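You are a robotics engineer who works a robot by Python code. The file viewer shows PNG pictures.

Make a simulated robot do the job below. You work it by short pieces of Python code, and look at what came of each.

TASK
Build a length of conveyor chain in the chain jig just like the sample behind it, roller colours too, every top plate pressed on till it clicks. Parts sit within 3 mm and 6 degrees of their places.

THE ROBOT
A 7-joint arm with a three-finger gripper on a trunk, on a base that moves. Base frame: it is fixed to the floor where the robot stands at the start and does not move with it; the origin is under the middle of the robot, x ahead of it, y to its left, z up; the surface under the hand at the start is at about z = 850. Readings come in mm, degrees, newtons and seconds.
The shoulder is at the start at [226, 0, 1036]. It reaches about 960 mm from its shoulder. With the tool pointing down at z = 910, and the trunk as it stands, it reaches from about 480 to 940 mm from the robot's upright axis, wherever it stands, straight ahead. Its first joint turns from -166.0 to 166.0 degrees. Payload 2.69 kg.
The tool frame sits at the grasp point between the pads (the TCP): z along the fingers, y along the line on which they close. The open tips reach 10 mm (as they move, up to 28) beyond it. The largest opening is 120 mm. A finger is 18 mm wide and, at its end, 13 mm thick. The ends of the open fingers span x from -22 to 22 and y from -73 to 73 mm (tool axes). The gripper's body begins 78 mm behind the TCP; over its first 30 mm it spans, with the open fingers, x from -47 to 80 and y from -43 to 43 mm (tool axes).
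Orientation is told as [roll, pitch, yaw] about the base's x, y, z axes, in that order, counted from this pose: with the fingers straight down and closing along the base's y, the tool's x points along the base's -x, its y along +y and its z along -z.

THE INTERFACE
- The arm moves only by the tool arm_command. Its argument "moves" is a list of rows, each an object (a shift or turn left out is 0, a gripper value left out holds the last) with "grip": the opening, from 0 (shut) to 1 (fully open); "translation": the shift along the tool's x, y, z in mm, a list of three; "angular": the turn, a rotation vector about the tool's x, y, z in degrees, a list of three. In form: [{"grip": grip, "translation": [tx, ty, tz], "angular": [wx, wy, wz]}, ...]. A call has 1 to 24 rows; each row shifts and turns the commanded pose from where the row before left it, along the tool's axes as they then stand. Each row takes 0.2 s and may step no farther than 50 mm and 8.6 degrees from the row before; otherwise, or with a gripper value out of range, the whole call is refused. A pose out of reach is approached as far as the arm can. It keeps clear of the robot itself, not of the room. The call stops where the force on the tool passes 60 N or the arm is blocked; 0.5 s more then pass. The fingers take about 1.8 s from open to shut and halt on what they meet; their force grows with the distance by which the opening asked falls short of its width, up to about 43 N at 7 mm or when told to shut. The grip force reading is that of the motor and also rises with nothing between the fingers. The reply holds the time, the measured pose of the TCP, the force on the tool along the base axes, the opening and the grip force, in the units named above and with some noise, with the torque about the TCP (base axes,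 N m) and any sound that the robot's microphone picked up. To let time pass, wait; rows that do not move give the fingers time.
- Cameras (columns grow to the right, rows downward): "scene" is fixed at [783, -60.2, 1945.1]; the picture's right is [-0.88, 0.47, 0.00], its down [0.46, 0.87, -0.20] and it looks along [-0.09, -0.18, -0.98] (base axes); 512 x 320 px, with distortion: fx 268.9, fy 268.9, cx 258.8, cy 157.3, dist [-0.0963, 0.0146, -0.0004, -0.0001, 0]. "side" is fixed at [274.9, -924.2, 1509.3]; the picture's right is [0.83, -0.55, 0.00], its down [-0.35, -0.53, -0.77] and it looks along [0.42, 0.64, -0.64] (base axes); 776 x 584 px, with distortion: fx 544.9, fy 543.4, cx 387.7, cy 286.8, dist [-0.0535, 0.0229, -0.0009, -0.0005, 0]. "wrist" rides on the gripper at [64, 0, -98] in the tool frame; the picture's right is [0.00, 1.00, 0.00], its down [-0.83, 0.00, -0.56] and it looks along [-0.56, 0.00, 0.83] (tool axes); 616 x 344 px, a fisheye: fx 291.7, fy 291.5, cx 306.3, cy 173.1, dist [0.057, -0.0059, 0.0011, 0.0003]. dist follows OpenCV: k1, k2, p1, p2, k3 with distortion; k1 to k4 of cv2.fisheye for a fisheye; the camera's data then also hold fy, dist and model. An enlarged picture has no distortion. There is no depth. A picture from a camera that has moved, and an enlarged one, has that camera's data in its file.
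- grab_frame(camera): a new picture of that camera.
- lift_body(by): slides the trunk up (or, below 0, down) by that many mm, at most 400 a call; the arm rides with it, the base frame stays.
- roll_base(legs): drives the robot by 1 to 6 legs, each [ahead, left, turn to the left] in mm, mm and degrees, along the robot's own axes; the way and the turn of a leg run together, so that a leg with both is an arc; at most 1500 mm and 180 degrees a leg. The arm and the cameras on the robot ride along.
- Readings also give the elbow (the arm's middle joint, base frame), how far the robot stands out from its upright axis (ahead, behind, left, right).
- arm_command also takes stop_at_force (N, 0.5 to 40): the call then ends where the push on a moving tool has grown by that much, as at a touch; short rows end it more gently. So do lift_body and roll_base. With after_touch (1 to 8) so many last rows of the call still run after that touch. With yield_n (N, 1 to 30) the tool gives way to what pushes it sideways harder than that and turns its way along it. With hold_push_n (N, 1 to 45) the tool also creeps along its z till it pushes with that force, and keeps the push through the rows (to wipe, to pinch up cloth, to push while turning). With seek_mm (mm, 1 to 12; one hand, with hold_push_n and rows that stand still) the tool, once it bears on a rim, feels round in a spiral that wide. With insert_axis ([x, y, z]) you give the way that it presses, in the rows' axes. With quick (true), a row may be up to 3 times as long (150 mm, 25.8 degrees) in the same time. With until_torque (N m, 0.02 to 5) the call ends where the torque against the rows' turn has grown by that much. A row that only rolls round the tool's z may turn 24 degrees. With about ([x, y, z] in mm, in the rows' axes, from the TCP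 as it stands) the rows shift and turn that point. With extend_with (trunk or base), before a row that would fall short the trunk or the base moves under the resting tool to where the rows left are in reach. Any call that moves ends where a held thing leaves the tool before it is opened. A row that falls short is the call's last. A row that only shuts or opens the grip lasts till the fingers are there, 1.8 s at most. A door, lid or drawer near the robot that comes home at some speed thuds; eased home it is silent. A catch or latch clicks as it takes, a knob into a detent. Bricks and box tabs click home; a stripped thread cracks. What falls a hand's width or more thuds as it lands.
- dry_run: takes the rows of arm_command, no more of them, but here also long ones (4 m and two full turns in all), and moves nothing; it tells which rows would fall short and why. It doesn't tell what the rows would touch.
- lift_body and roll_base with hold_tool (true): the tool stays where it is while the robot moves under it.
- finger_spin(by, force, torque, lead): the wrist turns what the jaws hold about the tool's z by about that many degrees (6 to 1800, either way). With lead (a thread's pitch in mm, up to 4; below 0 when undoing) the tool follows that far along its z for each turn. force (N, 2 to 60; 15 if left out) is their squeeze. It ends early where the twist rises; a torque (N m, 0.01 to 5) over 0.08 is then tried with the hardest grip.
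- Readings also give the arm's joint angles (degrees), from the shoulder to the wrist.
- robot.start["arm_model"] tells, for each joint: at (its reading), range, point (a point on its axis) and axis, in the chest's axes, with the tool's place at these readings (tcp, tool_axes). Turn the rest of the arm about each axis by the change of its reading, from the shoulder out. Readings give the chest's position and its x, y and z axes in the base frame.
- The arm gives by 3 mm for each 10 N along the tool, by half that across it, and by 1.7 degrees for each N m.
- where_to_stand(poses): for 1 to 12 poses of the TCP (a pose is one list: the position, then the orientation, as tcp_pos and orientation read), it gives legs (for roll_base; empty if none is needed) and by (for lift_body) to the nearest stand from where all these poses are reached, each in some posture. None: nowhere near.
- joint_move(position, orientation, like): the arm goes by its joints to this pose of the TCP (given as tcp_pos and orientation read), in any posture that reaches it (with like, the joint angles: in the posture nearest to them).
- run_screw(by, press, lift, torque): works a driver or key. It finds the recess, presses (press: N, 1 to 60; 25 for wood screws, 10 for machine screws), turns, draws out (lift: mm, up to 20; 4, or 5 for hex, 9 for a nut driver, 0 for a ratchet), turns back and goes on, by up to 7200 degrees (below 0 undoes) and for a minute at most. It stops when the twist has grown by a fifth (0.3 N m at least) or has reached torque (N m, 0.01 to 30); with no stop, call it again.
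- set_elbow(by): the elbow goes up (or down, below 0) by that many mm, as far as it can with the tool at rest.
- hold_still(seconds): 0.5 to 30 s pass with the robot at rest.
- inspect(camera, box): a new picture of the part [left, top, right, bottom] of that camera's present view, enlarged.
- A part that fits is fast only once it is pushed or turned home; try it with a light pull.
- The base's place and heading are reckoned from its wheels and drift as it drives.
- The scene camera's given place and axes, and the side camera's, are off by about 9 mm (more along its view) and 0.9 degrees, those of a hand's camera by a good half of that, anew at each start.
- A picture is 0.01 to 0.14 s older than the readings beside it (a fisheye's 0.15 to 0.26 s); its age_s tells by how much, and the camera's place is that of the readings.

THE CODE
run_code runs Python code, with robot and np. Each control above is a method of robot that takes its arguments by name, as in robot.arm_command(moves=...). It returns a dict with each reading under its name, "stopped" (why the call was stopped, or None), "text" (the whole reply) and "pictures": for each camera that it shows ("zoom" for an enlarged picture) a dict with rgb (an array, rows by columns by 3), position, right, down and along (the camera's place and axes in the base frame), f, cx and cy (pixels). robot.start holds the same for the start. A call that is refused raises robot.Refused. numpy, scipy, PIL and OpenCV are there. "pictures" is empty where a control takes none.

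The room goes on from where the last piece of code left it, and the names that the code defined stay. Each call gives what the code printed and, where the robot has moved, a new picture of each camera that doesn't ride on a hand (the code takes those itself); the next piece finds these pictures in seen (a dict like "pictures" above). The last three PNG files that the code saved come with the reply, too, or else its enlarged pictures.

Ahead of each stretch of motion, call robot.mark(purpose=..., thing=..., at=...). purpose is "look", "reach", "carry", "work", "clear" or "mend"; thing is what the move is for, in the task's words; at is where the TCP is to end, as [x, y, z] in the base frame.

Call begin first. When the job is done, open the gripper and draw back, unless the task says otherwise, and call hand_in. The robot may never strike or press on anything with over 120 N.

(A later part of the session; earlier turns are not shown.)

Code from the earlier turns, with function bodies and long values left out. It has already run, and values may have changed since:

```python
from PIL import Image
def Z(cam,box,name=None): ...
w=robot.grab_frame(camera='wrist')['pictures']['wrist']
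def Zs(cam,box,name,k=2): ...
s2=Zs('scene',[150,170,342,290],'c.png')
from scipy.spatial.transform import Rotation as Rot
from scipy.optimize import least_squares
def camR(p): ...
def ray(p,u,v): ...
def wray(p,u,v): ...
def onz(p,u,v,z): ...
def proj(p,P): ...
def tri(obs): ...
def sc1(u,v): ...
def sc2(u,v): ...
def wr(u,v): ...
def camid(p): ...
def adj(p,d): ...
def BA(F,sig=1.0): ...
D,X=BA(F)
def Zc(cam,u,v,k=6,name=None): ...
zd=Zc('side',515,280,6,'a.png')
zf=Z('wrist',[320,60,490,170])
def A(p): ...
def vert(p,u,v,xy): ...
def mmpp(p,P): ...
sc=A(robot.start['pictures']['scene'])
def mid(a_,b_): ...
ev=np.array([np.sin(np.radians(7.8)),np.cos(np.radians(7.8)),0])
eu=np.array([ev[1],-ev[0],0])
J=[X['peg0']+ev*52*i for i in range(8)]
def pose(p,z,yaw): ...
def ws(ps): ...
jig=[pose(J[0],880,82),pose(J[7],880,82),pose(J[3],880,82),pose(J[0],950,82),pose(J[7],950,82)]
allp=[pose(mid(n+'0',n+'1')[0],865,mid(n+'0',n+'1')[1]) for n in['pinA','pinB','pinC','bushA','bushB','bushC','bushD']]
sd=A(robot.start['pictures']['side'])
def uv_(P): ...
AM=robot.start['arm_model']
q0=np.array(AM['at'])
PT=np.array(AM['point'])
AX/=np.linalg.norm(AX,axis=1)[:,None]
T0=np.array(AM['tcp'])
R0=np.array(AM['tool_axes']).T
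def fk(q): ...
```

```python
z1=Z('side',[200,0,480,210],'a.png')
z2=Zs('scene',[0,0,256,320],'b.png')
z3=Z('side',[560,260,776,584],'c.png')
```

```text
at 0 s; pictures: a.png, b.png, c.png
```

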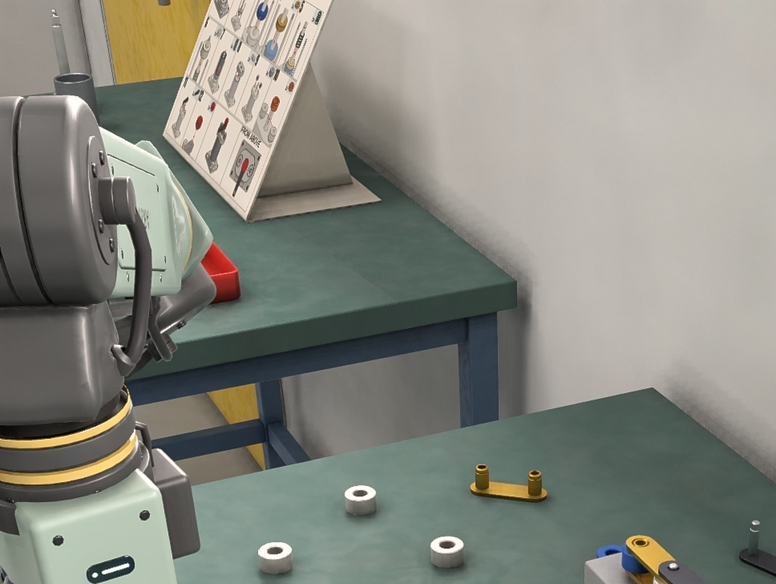

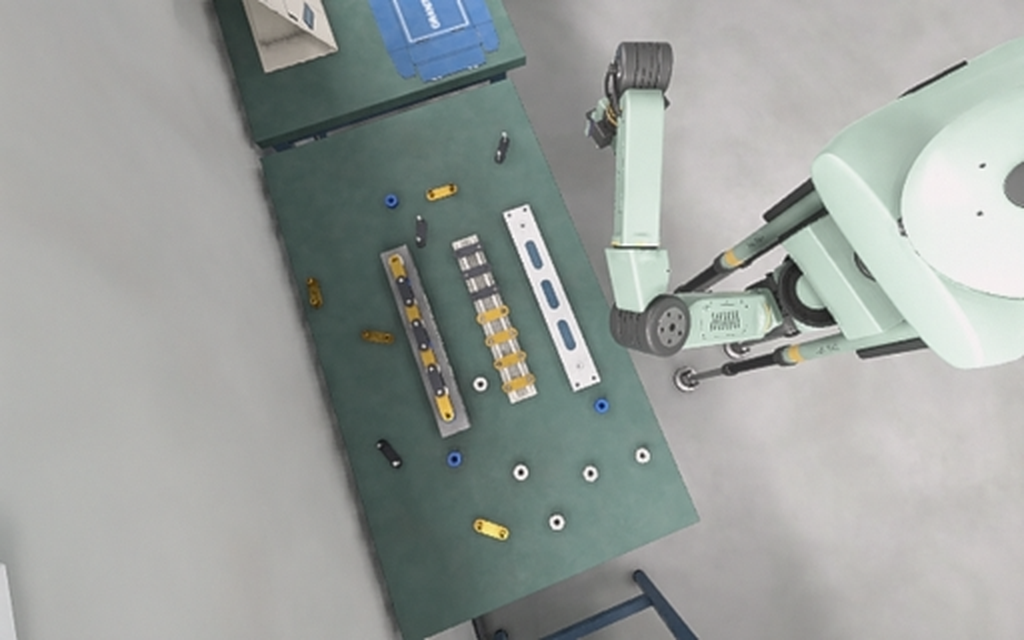

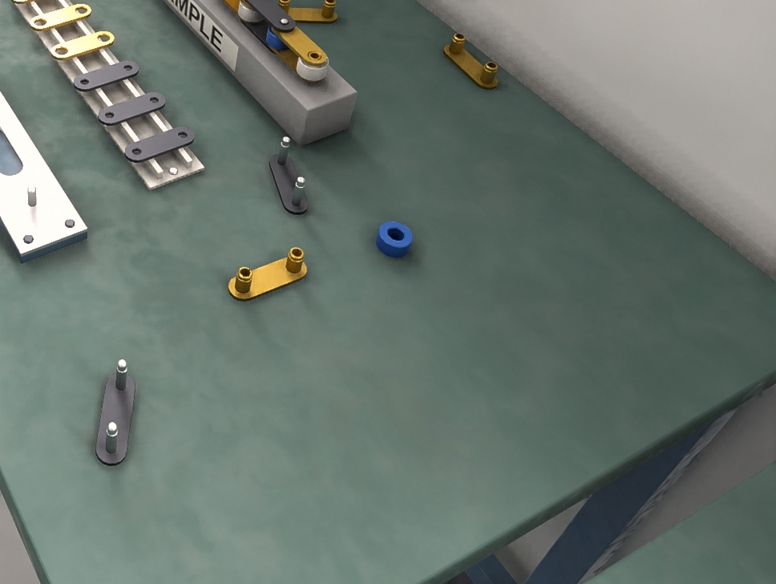

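```python
print({k:v for k,v in zf.items() if k!='rgb'})
L=[robot.grab_frame(camera='wrist') for i in range(6)]
print(L[0].keys(),L[0]['text'])
for o in L:
    p=o['pictures']['wrist'];print(p['position'],p['right']*1000,p['along']*1000)
RD=np.diag([-1.,1,-1])
def Rtool(o): return Rot.from_euler('xyz',o,degrees=True).as_matrix()@RD
def rows_for(p0,R0_,poses,grips=None):
    rows=[];p=np.array(p0,float);R=R0_
    for i,(pn,Rn) in enumerate(poses):
        row={'translation':[float(x) for x in R.T@(pn-p)],'angular':[float(x) for x in np.degrees(Rot.from_matrix(R.T@Rn).as_rotvec())]}
        if grips is not None and grips[i] is not None: row['grip']=float(grips[i])
        rows.append(row);p=np.array(pn,float);R=Rn
    return rows
st=robot.start
print(robot.dry_run(moves=rows_for(st['tcp_pos'],Rtool(st['orientation']),[(np.array([353,-498,865.]),Rtool([0,0,46]))]))['text'])
```

```text
{'position': array([ 337.2, -394.1, 1212.2]), 'right': array([-0.,  1., -0.]), 'down': array([0.83, 0.  , 0.56]), 'along': array([ 0.56,  0.  , -0.83]), 'f': 881.6, 'cx': -41.6, 'cy': 515.2, 'age_s': 0.224}
dict_keys(['stopped', 'text', 'taken', 'pictures']) taken
[ 337.2 -394.1 1212.2] [  -4.2 1000.    -0.1] [ 555.1    2.2 -831.8]
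[ 337.2 -394.1 1212.2] [  -4.2 1000.    -0.1] [ 555.1    2.2 -831.8]
[ 337.2 -394.1 1212.2] [  -4.2 1000.    -0.1] [ 555.1    2.2 -831.8]
[ 337.2 -394.1 1212.2] [  -4.2 1000.    -0.1] [ 555.1    2.2 -831.8]
[ 337.2 -394.1 1212.2] [  -4.2 1000.    -0.1] [ 555.1    2.2 -831.8]
[ 337.2 -394.1 1212.2] [  -4.2 1000.    -0.1] [ 555.1    2.2 -831.8]
every row is in reach
at 0 s; pictures: scene, side
```

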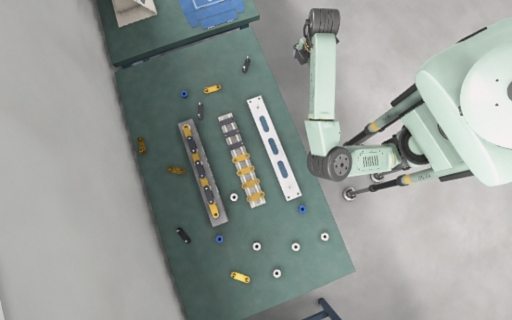

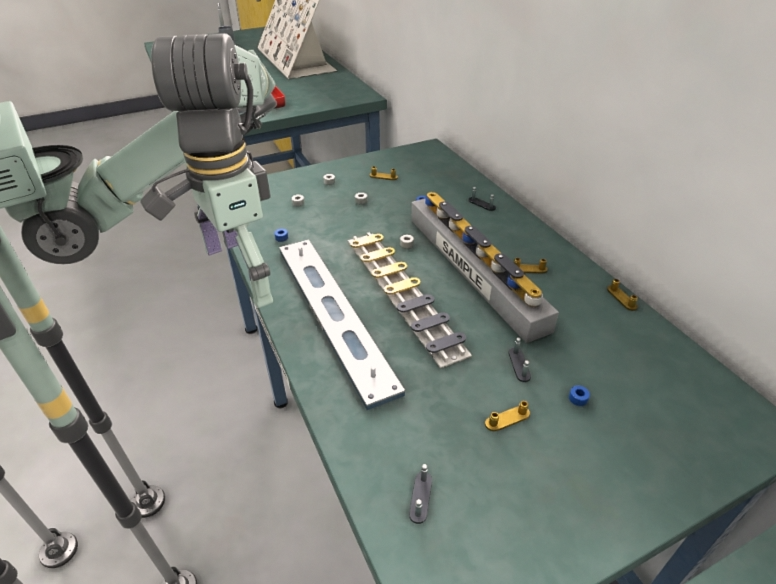

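```python
LOG=[]
def show(o):
    global last
    last=o;LOG.append({k:v for k,v in o.items() if k!='pictures'})
    print('t',o['time'],'tcp',o['tcp_pos'],'ori',o['orientation'],'F',o['ft_force'],'T',o['wrist_torque'],'open',o['opening'],'gf',o['grasp_force'],'stop',o['stopped'])
    ex=[l for l in o['text'].split('\n') if l.split(':')[0] not in('time','tcp_pos','orientation','ft_force','wrist_torque','opening','grasp_force','elbow','trunk travel left (down, up)','robot x, y, heading','stands out','chest position','chest axes')]
    print('   ',' | '.join(ex))
    return o
robot.mark(purpose='reach',thing='first pin plate',at=[559,-545,1114])
o=show(robot.roll_base(legs=[[157,-153,0]]))
print(o['text'])
def W(name=None,k=2):
    p=robot.grab_frame(camera='wrist')['pictures']['wrist']
    if name: Image.fromarray(p['rgb']).resize((616*k,344*k),Image.LANCZOS).save(name)
    return p
w1=W('a.png');print({k:v for k,v in w1.items() if k in('position','right','along')},w1['right']*1000,w1['along']*1000)
```

```text
t 2.1 tcp [561.5, -549.2, 1114.3] ori [0.0, -0.1, -0.3] F [0.2, -0.2, 0.2] T [0.0, -0.01, 0.02] open 119.9 gf 0.1 stop None
    joint angles: [10.3, 115.7, 63.4, 96.3, 59.5, 110.7, 61.6]
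time: 2.1
tcp_pos: [561.5, -549.2, 1114.3]
orientation: [0.0, -0.1, -0.3]
ft_force: [0.2, -0.2, 0.2]
wrist_torque: [0.0, -0.01, 0.02]
opening: 119.9
grasp_force: 0.1
joint angles: [10.3, 115.7, 63.4, 96.3, 59.5, 110.7, 61.6]
elbow: [692.2, -247.2, 1204.2]
trunk travel left (down, up): [-613.0, 0.0]
robot x, y, heading: [160.1, -156.3, -0.3]
stands out: [607.0, 306.0, 306.0, 475.0]
chest position: [285.7, -155.2, 1036.3]
chest axes: [[1.0, -0.006, -0.0002], [0.006, 1.0, 0.0002], [0.0002, -0.0002, 1.0]]
{'position': array([ 497.9, -549.7, 1212.9]), 'right': array([ 0.,  1., -0.]), 'along': array([ 0.56, -0.  , -0.83])} [   1.7 1000.    -0. ] [ 556.3   -0.9 -831. ]
at 2 s; pictures: scene, side, a.png
```

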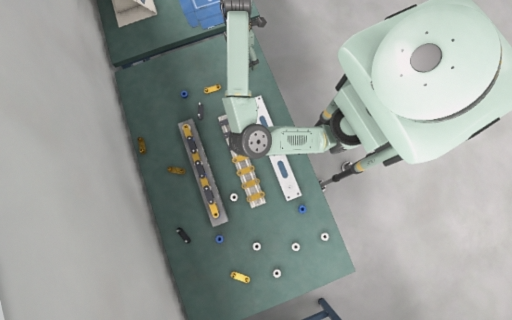

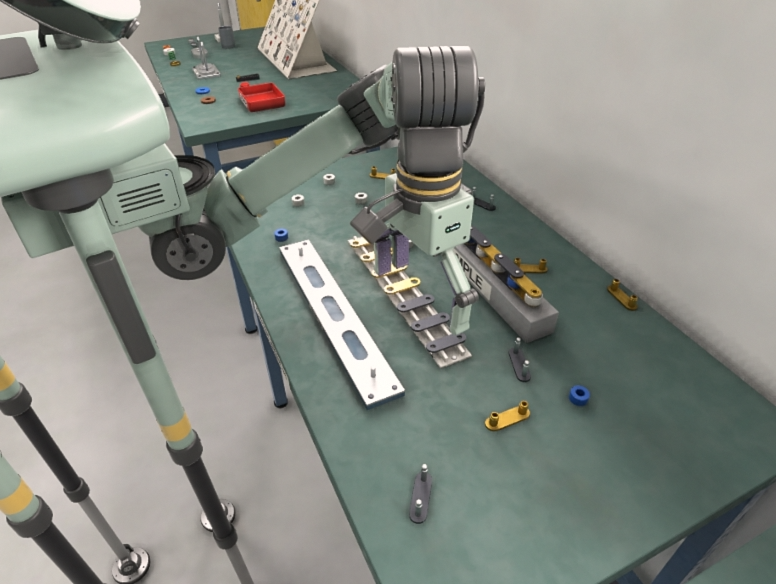

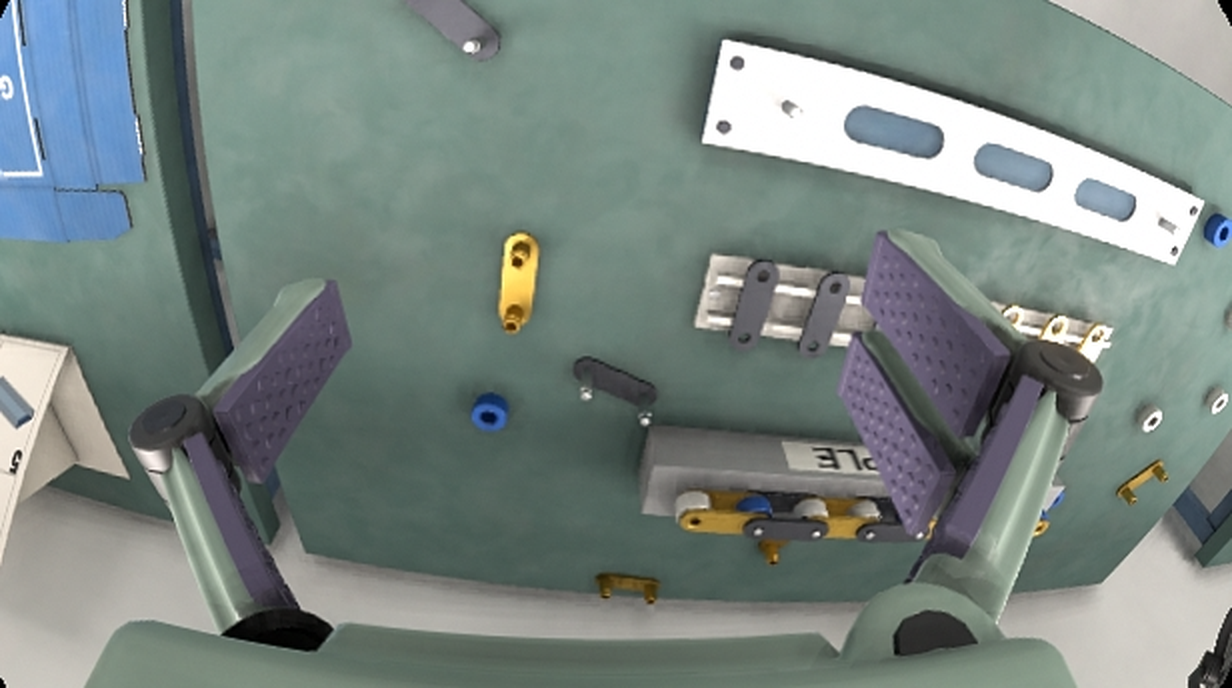

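```python
import time
for i in range(4):
    time.sleep(0.2)
    p=W();print(p['position'],p['right']*1000,p['along']*1000,p['age_s'])
o=robot.dry_run(moves=[{'translation':[0,0,10]}]);print(o.keys())
for i in range(4):
    o=robot.hold_still(seconds=0.5);p=W()
    print(o['time'],o['tcp_pos'],o['orientation'],o['chest position'],o['robot x, y, heading'],p['position'],p['right']*1000,p['along']*1000)
```

```text
[ 497.9 -549.7 1212.9] [   1.7 1000.    -0. ] [ 556.3   -0.9 -831. ] 0.22
[ 497.9 -549.7 1212.9] [   1.7 1000.    -0. ] [ 556.3   -0.9 -831. ] 0.22
[ 497.9 -549.7 1212.9] [   1.7 1000.    -0. ] [ 556.3   -0.9 -831. ] 0.22
[ 497.9 -549.7 1212.9] [   1.7 1000.    -0. ] [ 556.3   -0.9 -831. ] 0.22
dict_keys(['stopped', 'text', 'every row is in reach', 'pictures'])
2.6 [561.6, -549.4, 1114.6] [0.0, -0.1, -0.3] [285.9, -155.4, 1036.4] [160.5, -156.7, -0.3] [ 498.1 -549.8 1213.1] [   1.7 1000.    -0.3] [ 556.4   -1.1 -830.9]
3.1 [561.7, -549.4, 1114.6] [0.0, -0.1, -0.3] [285.9, -155.4, 1036.4] [160.5, -156.7, -0.3] [ 498.1 -549.9 1213.1] [   1.6 1000.    -0.3] [ 556.3   -1.1 -831. ]
3.6 [561.7, -549.4, 1114.6] [0.0, -0.1, -0.3] [285.9, -155.4, 1036.4] [160.5, -156.7, -0.3] [ 498.1 -549.8 1213.1] [   1.7 1000.    -0.3] [ 556.4   -1.1 -831. ]
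4.1 [561.7, -549.4, 1114.6] [0.0, -0.1, -0.3] [285.9, -155.4, 1036.4] [160.5, -156.7, -0.3] [ 498.1 -549.8 1213.1] [   1.6 1000.    -0.3] [ 556.4   -1.1 -831. ]
at 4 s; pictures: scene, side
```

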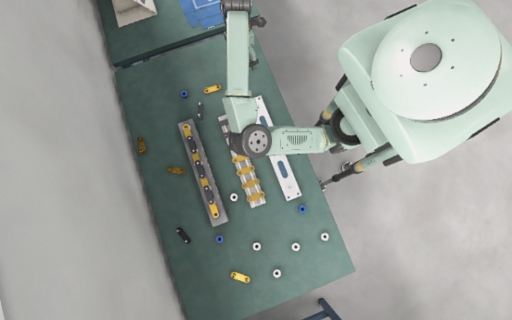

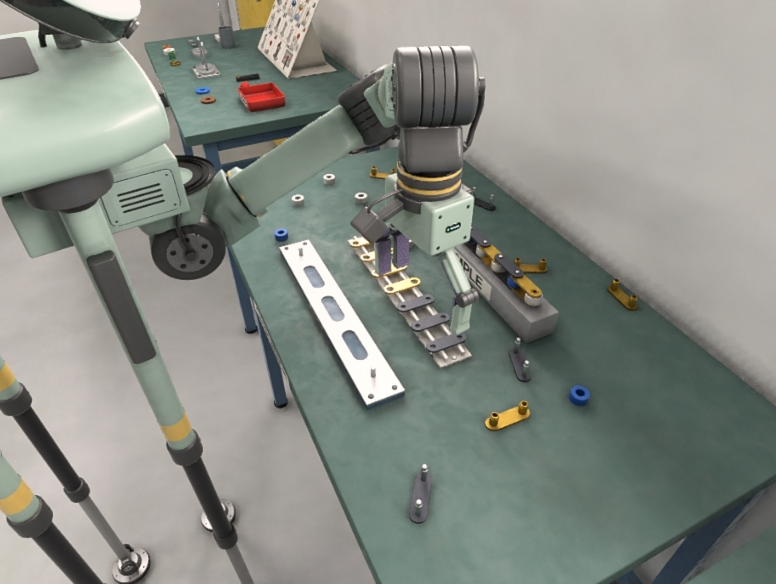

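```python
def ZW(P,k=6,p=None,name=None):
    p=p or W()
    u,v=proj(p,np.array(P,float))[0]
    if not(0<=u<616 and 0<=v<344): return None
    return Zc('wrist',u,v,k,name)
def snap(pts,k=6):
    p=W();S={'full':p,'tcp':np.array(last['tcp_pos']),'ori':np.array(last['orientation']),'open':last['opening']}
    for n,P in pts.items():
        z=ZW(P,k,p)
        if z is not None: S[n]=z
    return S
def montage(pics,name,cols=2,k=1):
    ims=[p['rgb'] if isinstance(p,dict) else p for p in pics]
    h=max(i.shape[0] for i in ims);w_=max(i.shape[1] for i in ims);rws=-(-len(ims)//cols)
    M=np.zeros((rws*h,cols*w_,3),np.uint8)
    for i,im in enumerate(ims): M[(i//cols)*h:(i//cols)*h+im.shape[0],(i%cols)*w_:(i%cols)*w_+im.shape[1]]=im
    im=Image.fromarray(M)
    if k!=1: im=im.resize((int(im.width*k),int(im.height*k)),Image.LANCZOS)
    im.save(name)
last=o
CAL={'pinA0':X['pinA0'],'pinA1':X['pinA1'],'screwA':X['screwA'],'screwB':X['screwB'],'peg0':X['peg0'],'bushA0':X['bushA0'],'bushA1':X['bushA1'],'blueA':X['blueA'],'pinB0':X['pinB0'],'pinB1':X['pinB1'],'d0a':X['d0a'],'d0b':X['d0b'],'screwC':X['screwC'],'screwD':X['screwD'],'s0':X['s0'],'s1':X['s1'],'bushC0':X['bushC0'],'bushC1':X['bushC1']}
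for i in range(3): CAL['pk%d'%i]=(J[2*i+1]+J[2*i+2])/2-[0,0,20]
V=[snap(CAL)]
def yawR(y): return Rtool([0,0,y])
def path(pts,yaws=None,vmax=45,wmax=8.0,rc=60,nmin=2):
    # smooth path through corner points, eased in and out
    pts=[np.array(p,float) for p in pts];dense=[pts[0]]
    for i in range(1,len(pts)-1):
        a_,b_,c_=pts[i-1:i+2];la=np.linalg.norm(b_-a_);lc=np.linalg.norm(c_-b_)
        ra=min(rc,la*(0.5 if i>1 else 0.7));rb=min(rc,lc*(0.5 if i<len(pts)-2 else 0.7))
        s_=b_+(a_-b_)*ra/max(la,1e-6);e_=b_+(c_-b_)*rb/max(lc,1e-6)
        for t in np.linspace(0,1,15): dense.append((1-t)**2*s_+2*t*(1-t)*b_+t*t*e_)
    dense.append(pts[-1]);dense=np.array(dense)
    s=np.r_[0,np.cumsum(np.linalg.norm(np.diff(dense,axis=0),axis=1))]
    return dense,s
def ease(n):
    wts=np.minimum(1,np.minimum((np.arange(n)+0.8)/2.2,(n-np.arange(n)-0.4)/2.6));return np.cumsum(wts)/wts.sum()
CMD={'p':np.array(last['tcp_pos']),'R':Rtool(last['orientation'])}
def plan(pts,R1,grip=None,vmax=46,turn=(0,1),gat=0.0,rc=60,nmin=1):
    p0=CMD['p'];R0_=CMD['R'];dense,s=path([p0]+list(pts),rc=rc)
    rv=Rot.from_matrix(R1@R0_.T).as_rotvec()
    for n in range(nmin,80):
        f=ease(n);fr=np.clip((f-turn[0])/(turn[1]-turn[0]),0,1)
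        if np.diff(np.r_[0,f]).max()*s[-1]<=vmax and np.diff(np.r_[0,fr]).max()*np.degrees(np.linalg.norm(rv))<=8.4: break
    poses=[(np.array([np.interp(x*s[-1],s,dense[:,j]) for j in range(3)]),Rot.from_rotvec(rv*y).as_matrix()@R0_) for x,y in zip(f,fr)]
    gr=[(grip/120 if (grip is not None and x>=gat) else None) for x in f]
    return poses,rows_for(p0,R0_,poses,gr)
def go(pts,yaw=None,R=None,grip=None,check=True,pad=0,kw={},**k):
    R1=R if R is not None else (yawR(yaw) if yaw is not None else CMD['R'])
    poses,rows=plan(pts,R1,grip,**k);rows+=[{'translation':[0,0,0]}]*pad
    if check and len(rows)<=24:
        t=robot.dry_run(moves=rows)['text']
        if 'every row is in reach' not in t: print(t);raise RuntimeError('reach')
    for i in range(0,len(rows),24):
        o=robot.arm_command(moves=rows[i:i+24],**kw)
        if o['stopped']: break
    show(o)
    if o['stopped']: CMD['p']=np.array(o['tcp_pos']);CMD['R']=Rtool(o['orientation'])
    else: CMD['p'],CMD['R']=poses[-1]
    print('    rows',len(rows),'meas-cmd',np.array(o['tcp_pos'])-CMD['p'],'cam in tool',Rtool(o['orientation']).T@(W()['position']-o['tcp_pos']))
    return o
pA,yA=mid('pinA0','pinA1')
robot.mark(purpose='reach',thing='first pin plate',at=[510,-651,990])
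go([[pA[0],pA[1],990]],yaw=yA,grip=46)
V.append(snap(CAL));W('a.png')
montage([V[-1][k] for k in V[-1] if k in CAL][:8],'b.png');print([k for k in V[-1] if k in CAL])
```

```text
t 6.4 tcp [508.6, -652.7, 988.8] ori [0.1, 0.1, 46.2] F [-0.5, -1.1, -0.1] T [0.01, 0.0, 0.0] open 45.4 gf 0.0 stop None
    joint angles: [25.3, 112.1, 82.3, 93.6, 67.2, 95.6, 11.9] | joints allow a turn about the tool's z of: [160.0, -190.0]
    rows 8 meas-cmd [-1.06 -1.54 -1.2 ] cam in tool [ 63.41  -0.2  -98.89]
['pinA0', 'pinA1', 'screwA', 'screwB', 'peg0', 'bushA0', 'bushA1', 'blueA', 'pinB0', 'pinB1', 'd0a', 'd0b', 'screwC', 'screwD', 'bushC0', 'bushC1', 'pk0', 'pk1', 'pk2']
at 6 s; pictures: scene, side, a.png
```

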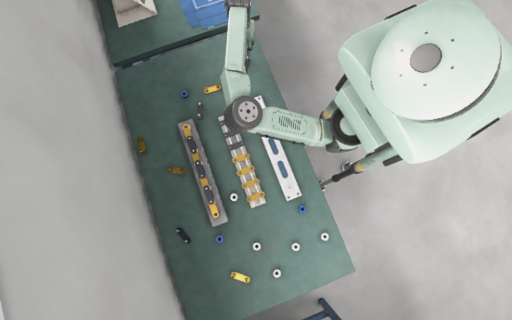

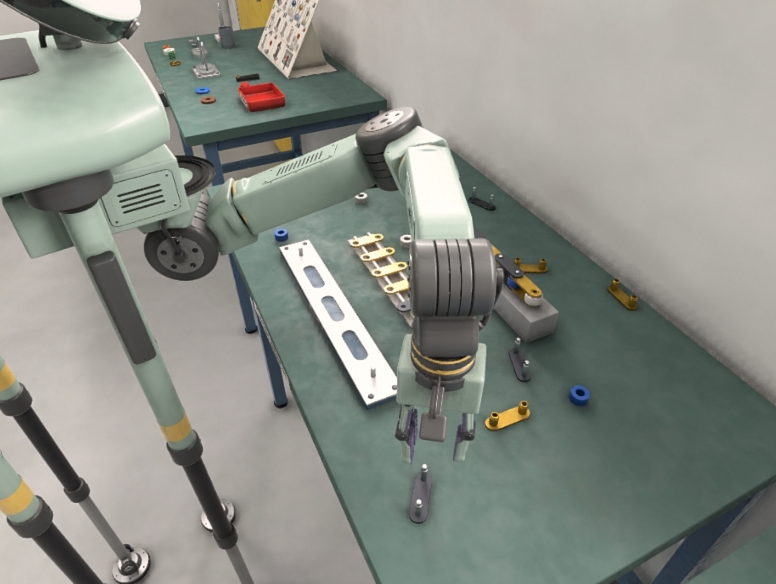

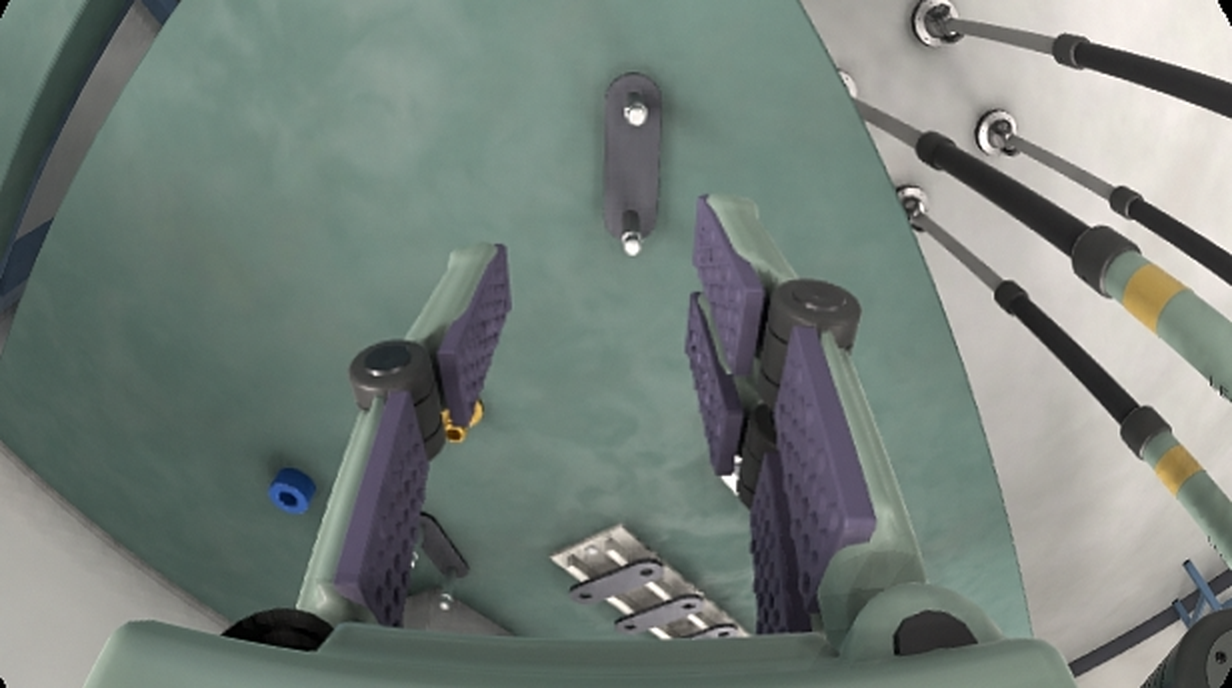

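View /workdir/runs/start0/b.png

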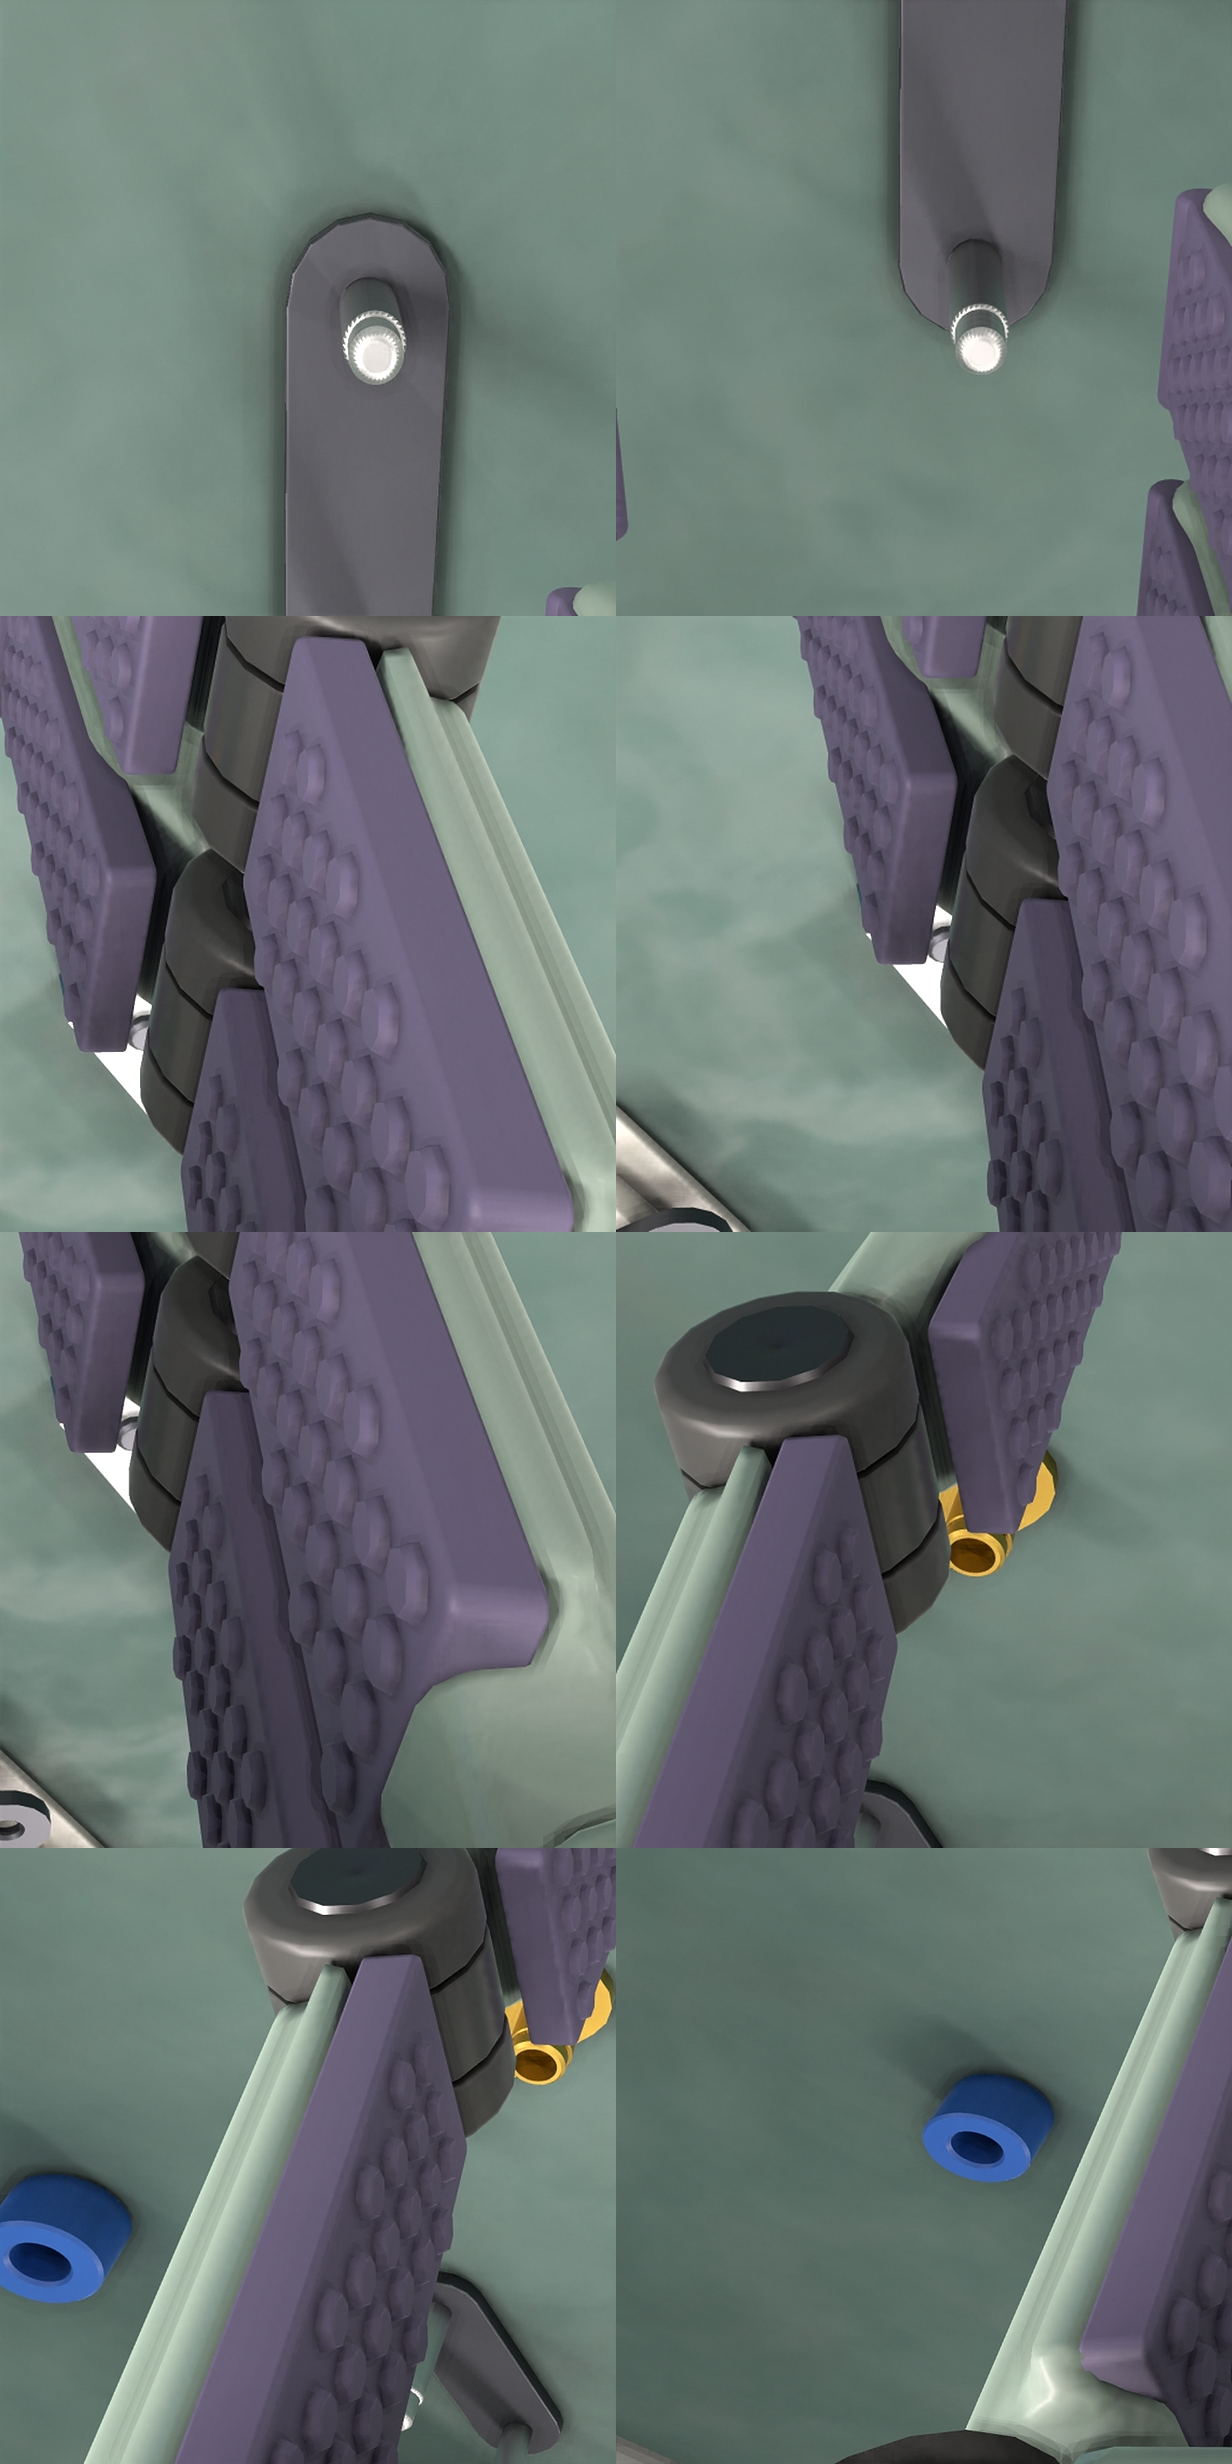

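```python
print(last['elbow'])
montage([V[1]['pinA0'],V[1]['pinA1'],V[1]['blueA'],V[1]['d0a']],'a.png')
montage([V[0]['pinA1'],V[0]['screwA'],V[0]['blueA'],V[0]['d0a']],'b.png')
ft1=Zc('wrist',250,140,6);ft2=Zc('wrist',355,118,6);ft3=Zc('wrist',350,160,6);pa=Zc('wrist',316,80,3)
montage([ft1,ft2,ft3,pa],'c.png')
```

```text
[671.1, -330.1, 1176.4]
at 6 s; pictures: a.png, b.png, c.png
```

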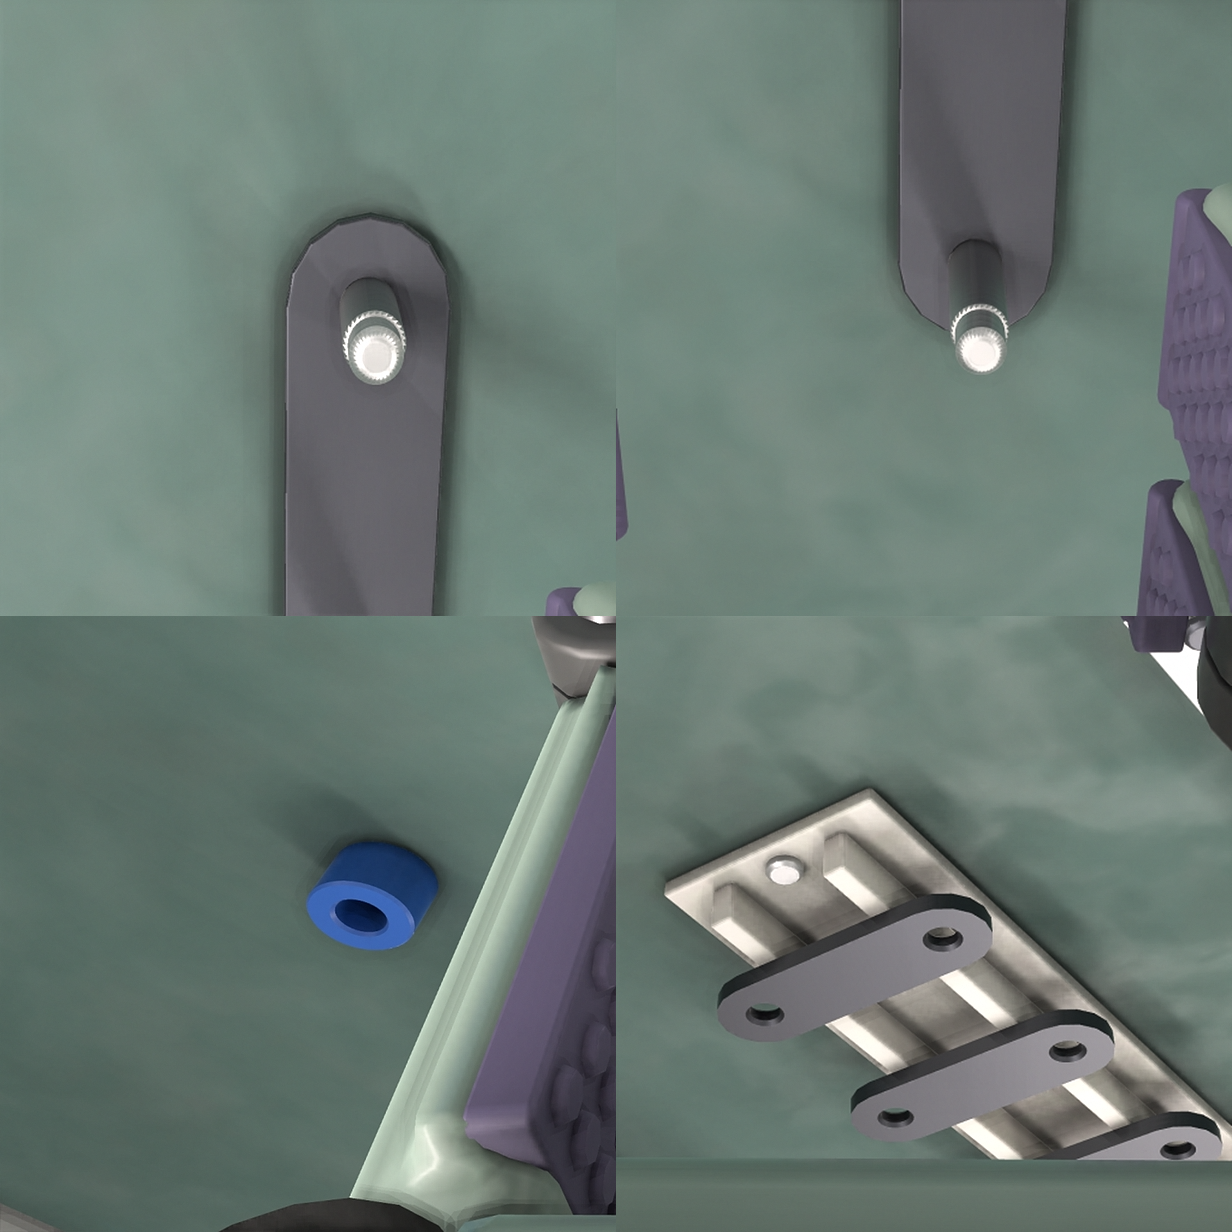

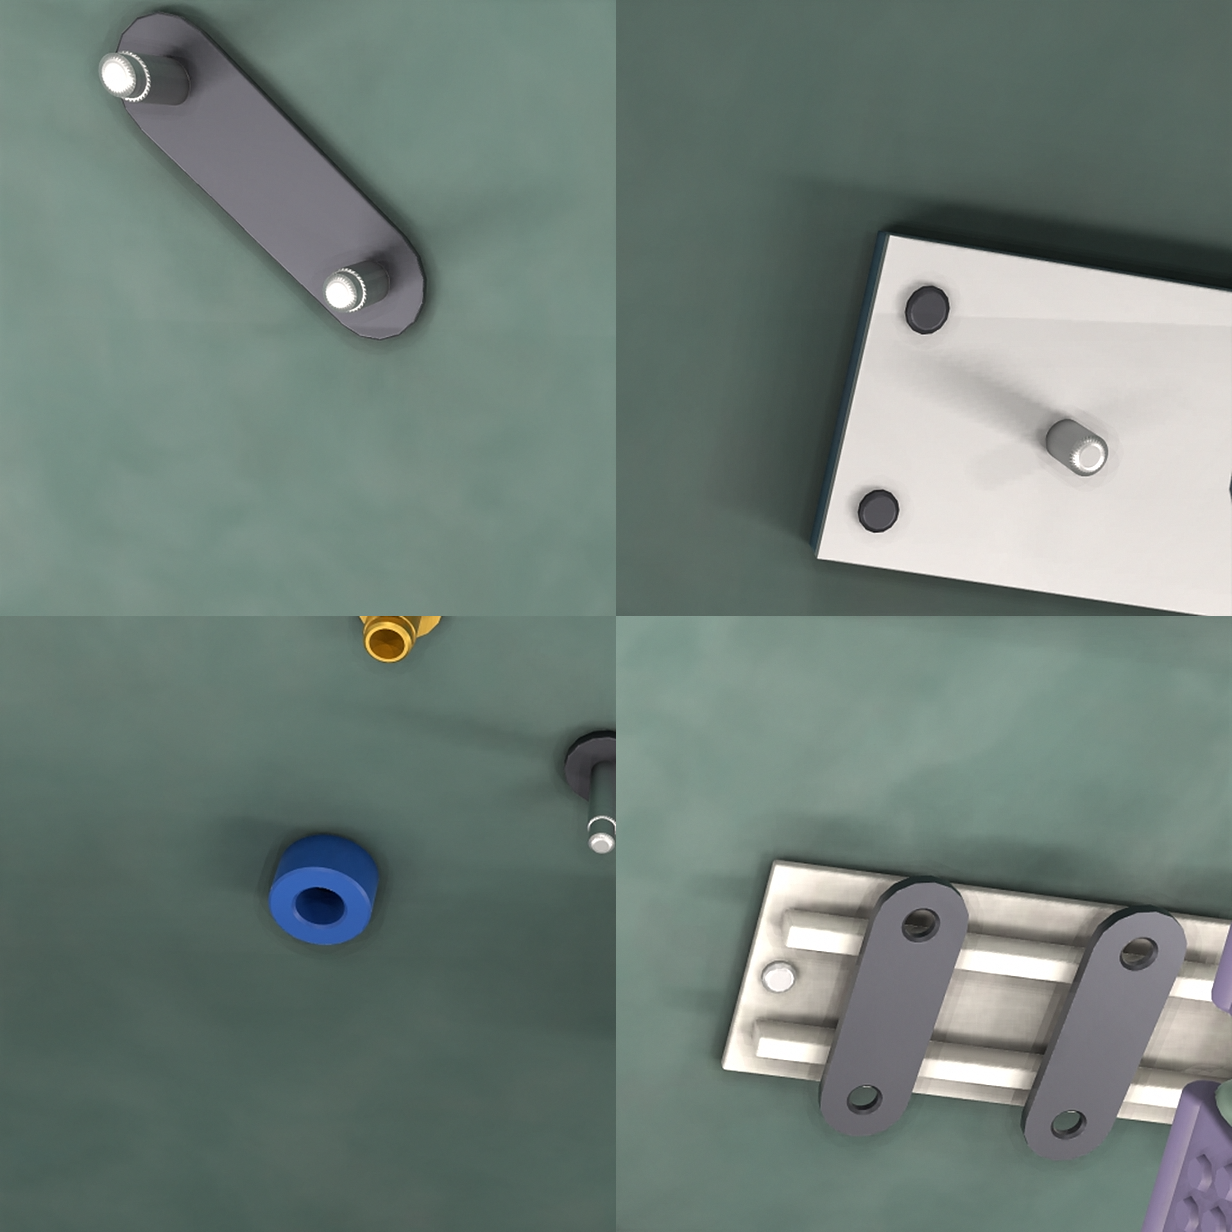

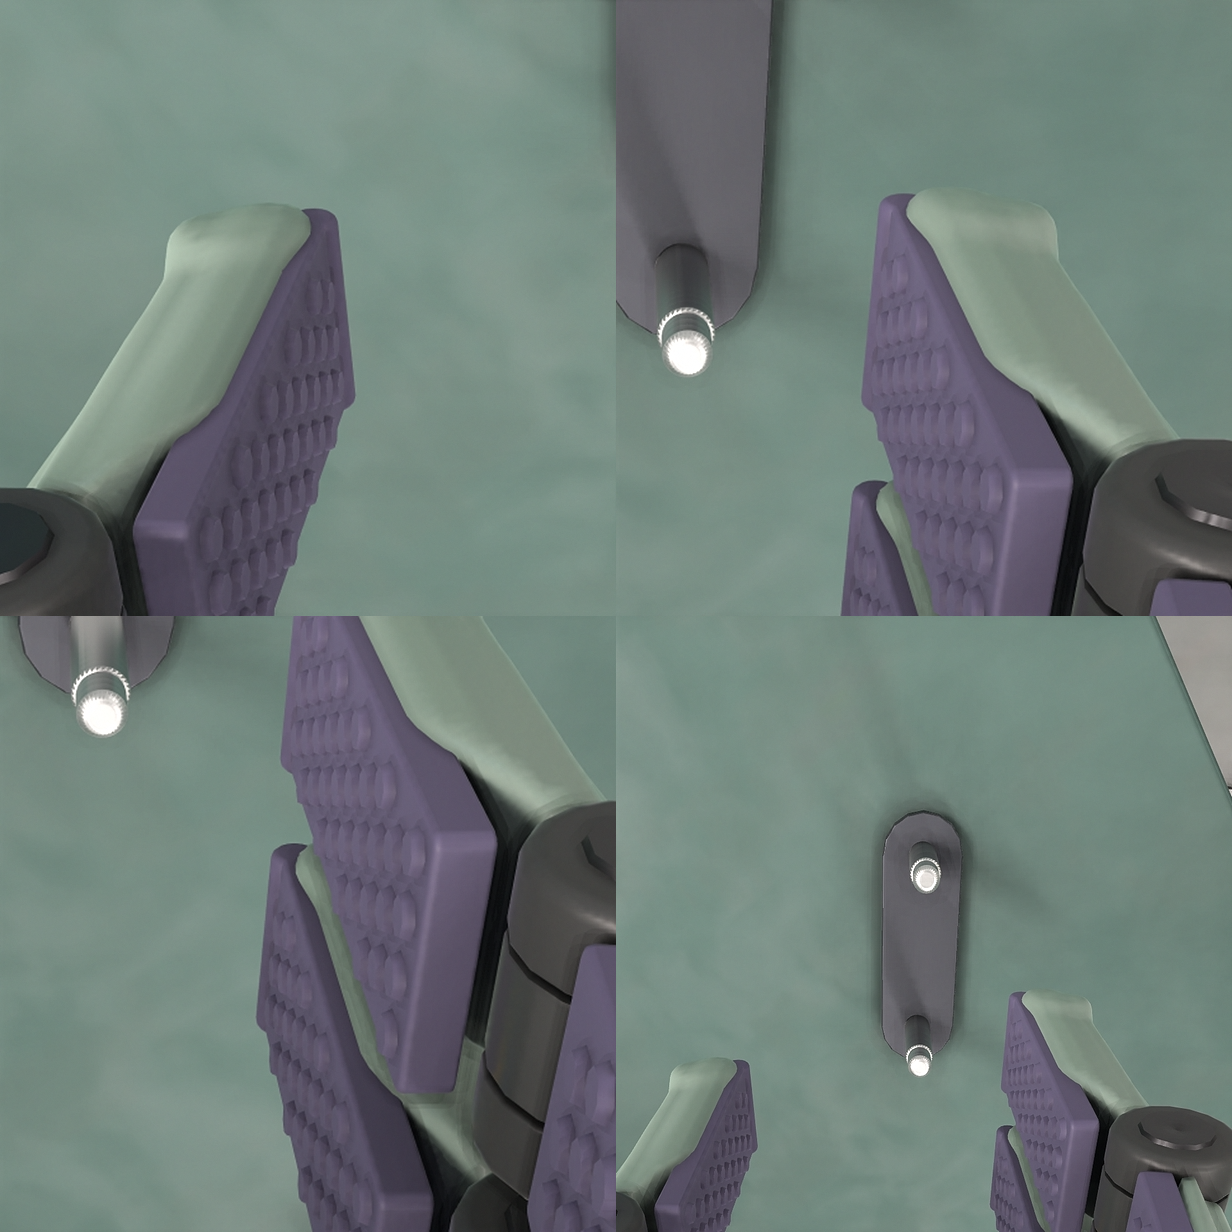

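```python
Rc0=np.stack([[0,1,0],[-0.8314,0,-0.5557],[-0.5557,0,0.8314]],1).astype(float)
for S in V:
    Rt=Rtool(S['ori']);p=S['full'];print(Rt.T@(p['position']-S['tcp']),np.degrees(Rot.from_matrix(Rt.T@camR(p)@Rc0.T).as_rotvec()))
tc0=np.array([64.,0,-98])
def toolpose(p):  # tool pose implied by the picture's reported camera pose
    U,_,Vt=np.linalg.svd(camR(p));R=(U@Vt)@Rc0.T;return p['position']-R@tc0,R
def cal(p,h=None,dp=None):
    h=HE if h is None else h
    t,R=toolpose(p)
    if dp is not None: t=t+dp[:3];R=Rot.from_rotvec(np.radians(dp[3:6])).as_matrix()@R
    Rc=R@Rot.from_rotvec(np.radians(h[3:6])).as_matrix()@Rc0
    q=dict(p);q['position']=t+R@(tc0+h[:3]);q['right'],q['down'],q['along']=Rc.T;q['t']=t;q['R']=R
    return q
G={'pinA0':[(0,V[0]['pinA1'],117,73),(1,V[1]['pinA0'],376,357)],
'pinA1':[(0,V[0]['pinA1'],341,291),(1,V[1]['pinA1'],365,352)],
'blueA':[(0,V[0]['blueA'],321,290),(1,V[1]['blueA'],361,299)],
'bushA1':[(0,V[0]['blueA'],388,26),(1,V[1]['bushA1'],539,217)],
'rackS':[(0,V[0]['d0a'],162,361),(1,V[1]['d0a'],169,257)],
'd0a':[(0,V[0]['d0a'],304,309),(1,V[1]['d0a'],326,322)],
'd0b':[(0,V[0]['d0a'],248,482),(1,V[1]['d0a'],148,399)],
'd1a':[(0,V[0]['d0a'],522,338),(1,V[1]['d0a'],451,434)],
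'd1b':[(0,V[0]['d0a'],452,507),(1,V[1]['d0a'],279,501)]}
G['bushA1']=G['bushA1'][:1]+[(1,V[1]['bushA0'],975-616,1556-1232)] if False else None
G={k:v for k,v in G.items() if v}
TIPS=[(ft1,337,211,9,-1),(ft1,355,403,-9,-1),(ft2,263,197,22,1),(ft2,246,403,4,1),(ft3,273,232,-4,1),(ft3,257,410,-22,1)]
TIP0=[(w1,336/2,281/2,9,-1),(w1,352/2,341/2,-9,-1),(w1,879/2,232/2,22,1),(w1,862/2,300/2,4,1),(w1,853/2,335/2,-4,1),(w1,838/2,392/2,-22,1)]
keys=list(G)
def res(x,sp=0.3,sr=0.05):
    h=x[:6];dp=[np.zeros(6),x[6:12]];zt=x[12];hw=x[13];P=x[14:].reshape(-1,3)
    o=list(h[:3]/3)+list(h[3:]/0.35)+list(dp[1][:3]/sp)+list(dp[1][3:]/sr)+[(hw-22.7)/1]
    for k,Q in zip(keys,P):
        for i,p,u,v in G[k]: o+=list(proj(cal(p,h,dp[i]),Q)[0]-[u,v])
    for p,u,v,xx,sg in TIPS:
        q=cal(p,h);o+=list((proj(q,q['t']+q['R']@[xx,sg*hw,zt])[0]-[u,v])/5)
    for p,u,v,xx,sg in TIP0:
        q=cal(p,h);o+=list((proj(q,q['t']+q['R']@[xx,sg*(hw+37.25),10])[0]-[u,v])/1.5)
    return np.array(o)
HE=np.zeros(6)
x0=np.r_[np.zeros(12),25,22.7,np.array([tri([(p,u,v) for i,p,u,v in G[k]])[0] for k in keys]).ravel()]
s=least_squares(res,x0);print(s.x[:14]);print(np.round(s.fun,1))
GX=dict(zip(keys,s.x[14:].reshape(-1,3)))
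for k in keys: print(k,GX[k],X.get(k))
print([np.linalg.norm(GX[a_]-GX[b_]) for a_,b_ in[('pinA0','pinA1'),('d0a','d0b'),('d1a','d1b')]])
```

```text
[ 63.43  -0.73 -98.61] [ 0.02  0.05 -0.21]
[ 63.41  -0.2  -98.89] [ 0.04  0.06 -0.18]
[ 1.19  3.31 -3.05  0.27  0.2  -0.24  0.17  0.04 -0.09  0.01  0.01 -0.01 27.15 22.64]
[ 0.4  1.1 -1.   0.8  0.6 -0.7  0.6  0.1 -0.3  0.1  0.2 -0.2 -0.1  0.1 -0.2 -0.1  0.1 -0.   0.1  0.1 -0.  -0.4  0.5  0.5 -0.2  0.1 -0.2 -0.2  0.1  0.3 -0.5
 -0.5  0.2 -0.4  0.7  0.7 -0.3  0.4 -0.8 -0.8  0.3 -0.1  0.3  0.3 -0.1 -0.   0.5  0.3 -0.1  0.4 -0.6  0.   0.   0.   0.3  0.1 -0.3 -0.1 -0.2  0.3  1.8 -0.3
 -0.9 -0.2  0.7  0.3 -1.1 -0.1  0.1]
pinA0 [ 484.4  -662.26  883.24] [ 491.64 -670.01  870.12]
pinA1 [ 519.94 -625.62  882.53] [ 527.68 -632.31  870.01]
blueA [ 801.97 -646.54  862.26] [ 813.4  -652.12  853.17]
rackS [ 692.36 -474.49  853.6 ] [ 703.69 -477.15  841.15]
d0a [ 671.82 -443.78  864.79] [ 680.61 -446.71  854.87]
d0b [ 721.46 -451.16  865.63] [ 732.52 -453.55  854.79]
d1a [ 679.5  -389.19  864.51] None
d1b [ 729.15 -396.63  865.07] None
[np.float64(51.04984202131467), np.float64(50.186310394033676), np.float64(50.203559192420165)]
at 6 s; pictures: none, as the robot has not moved
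```

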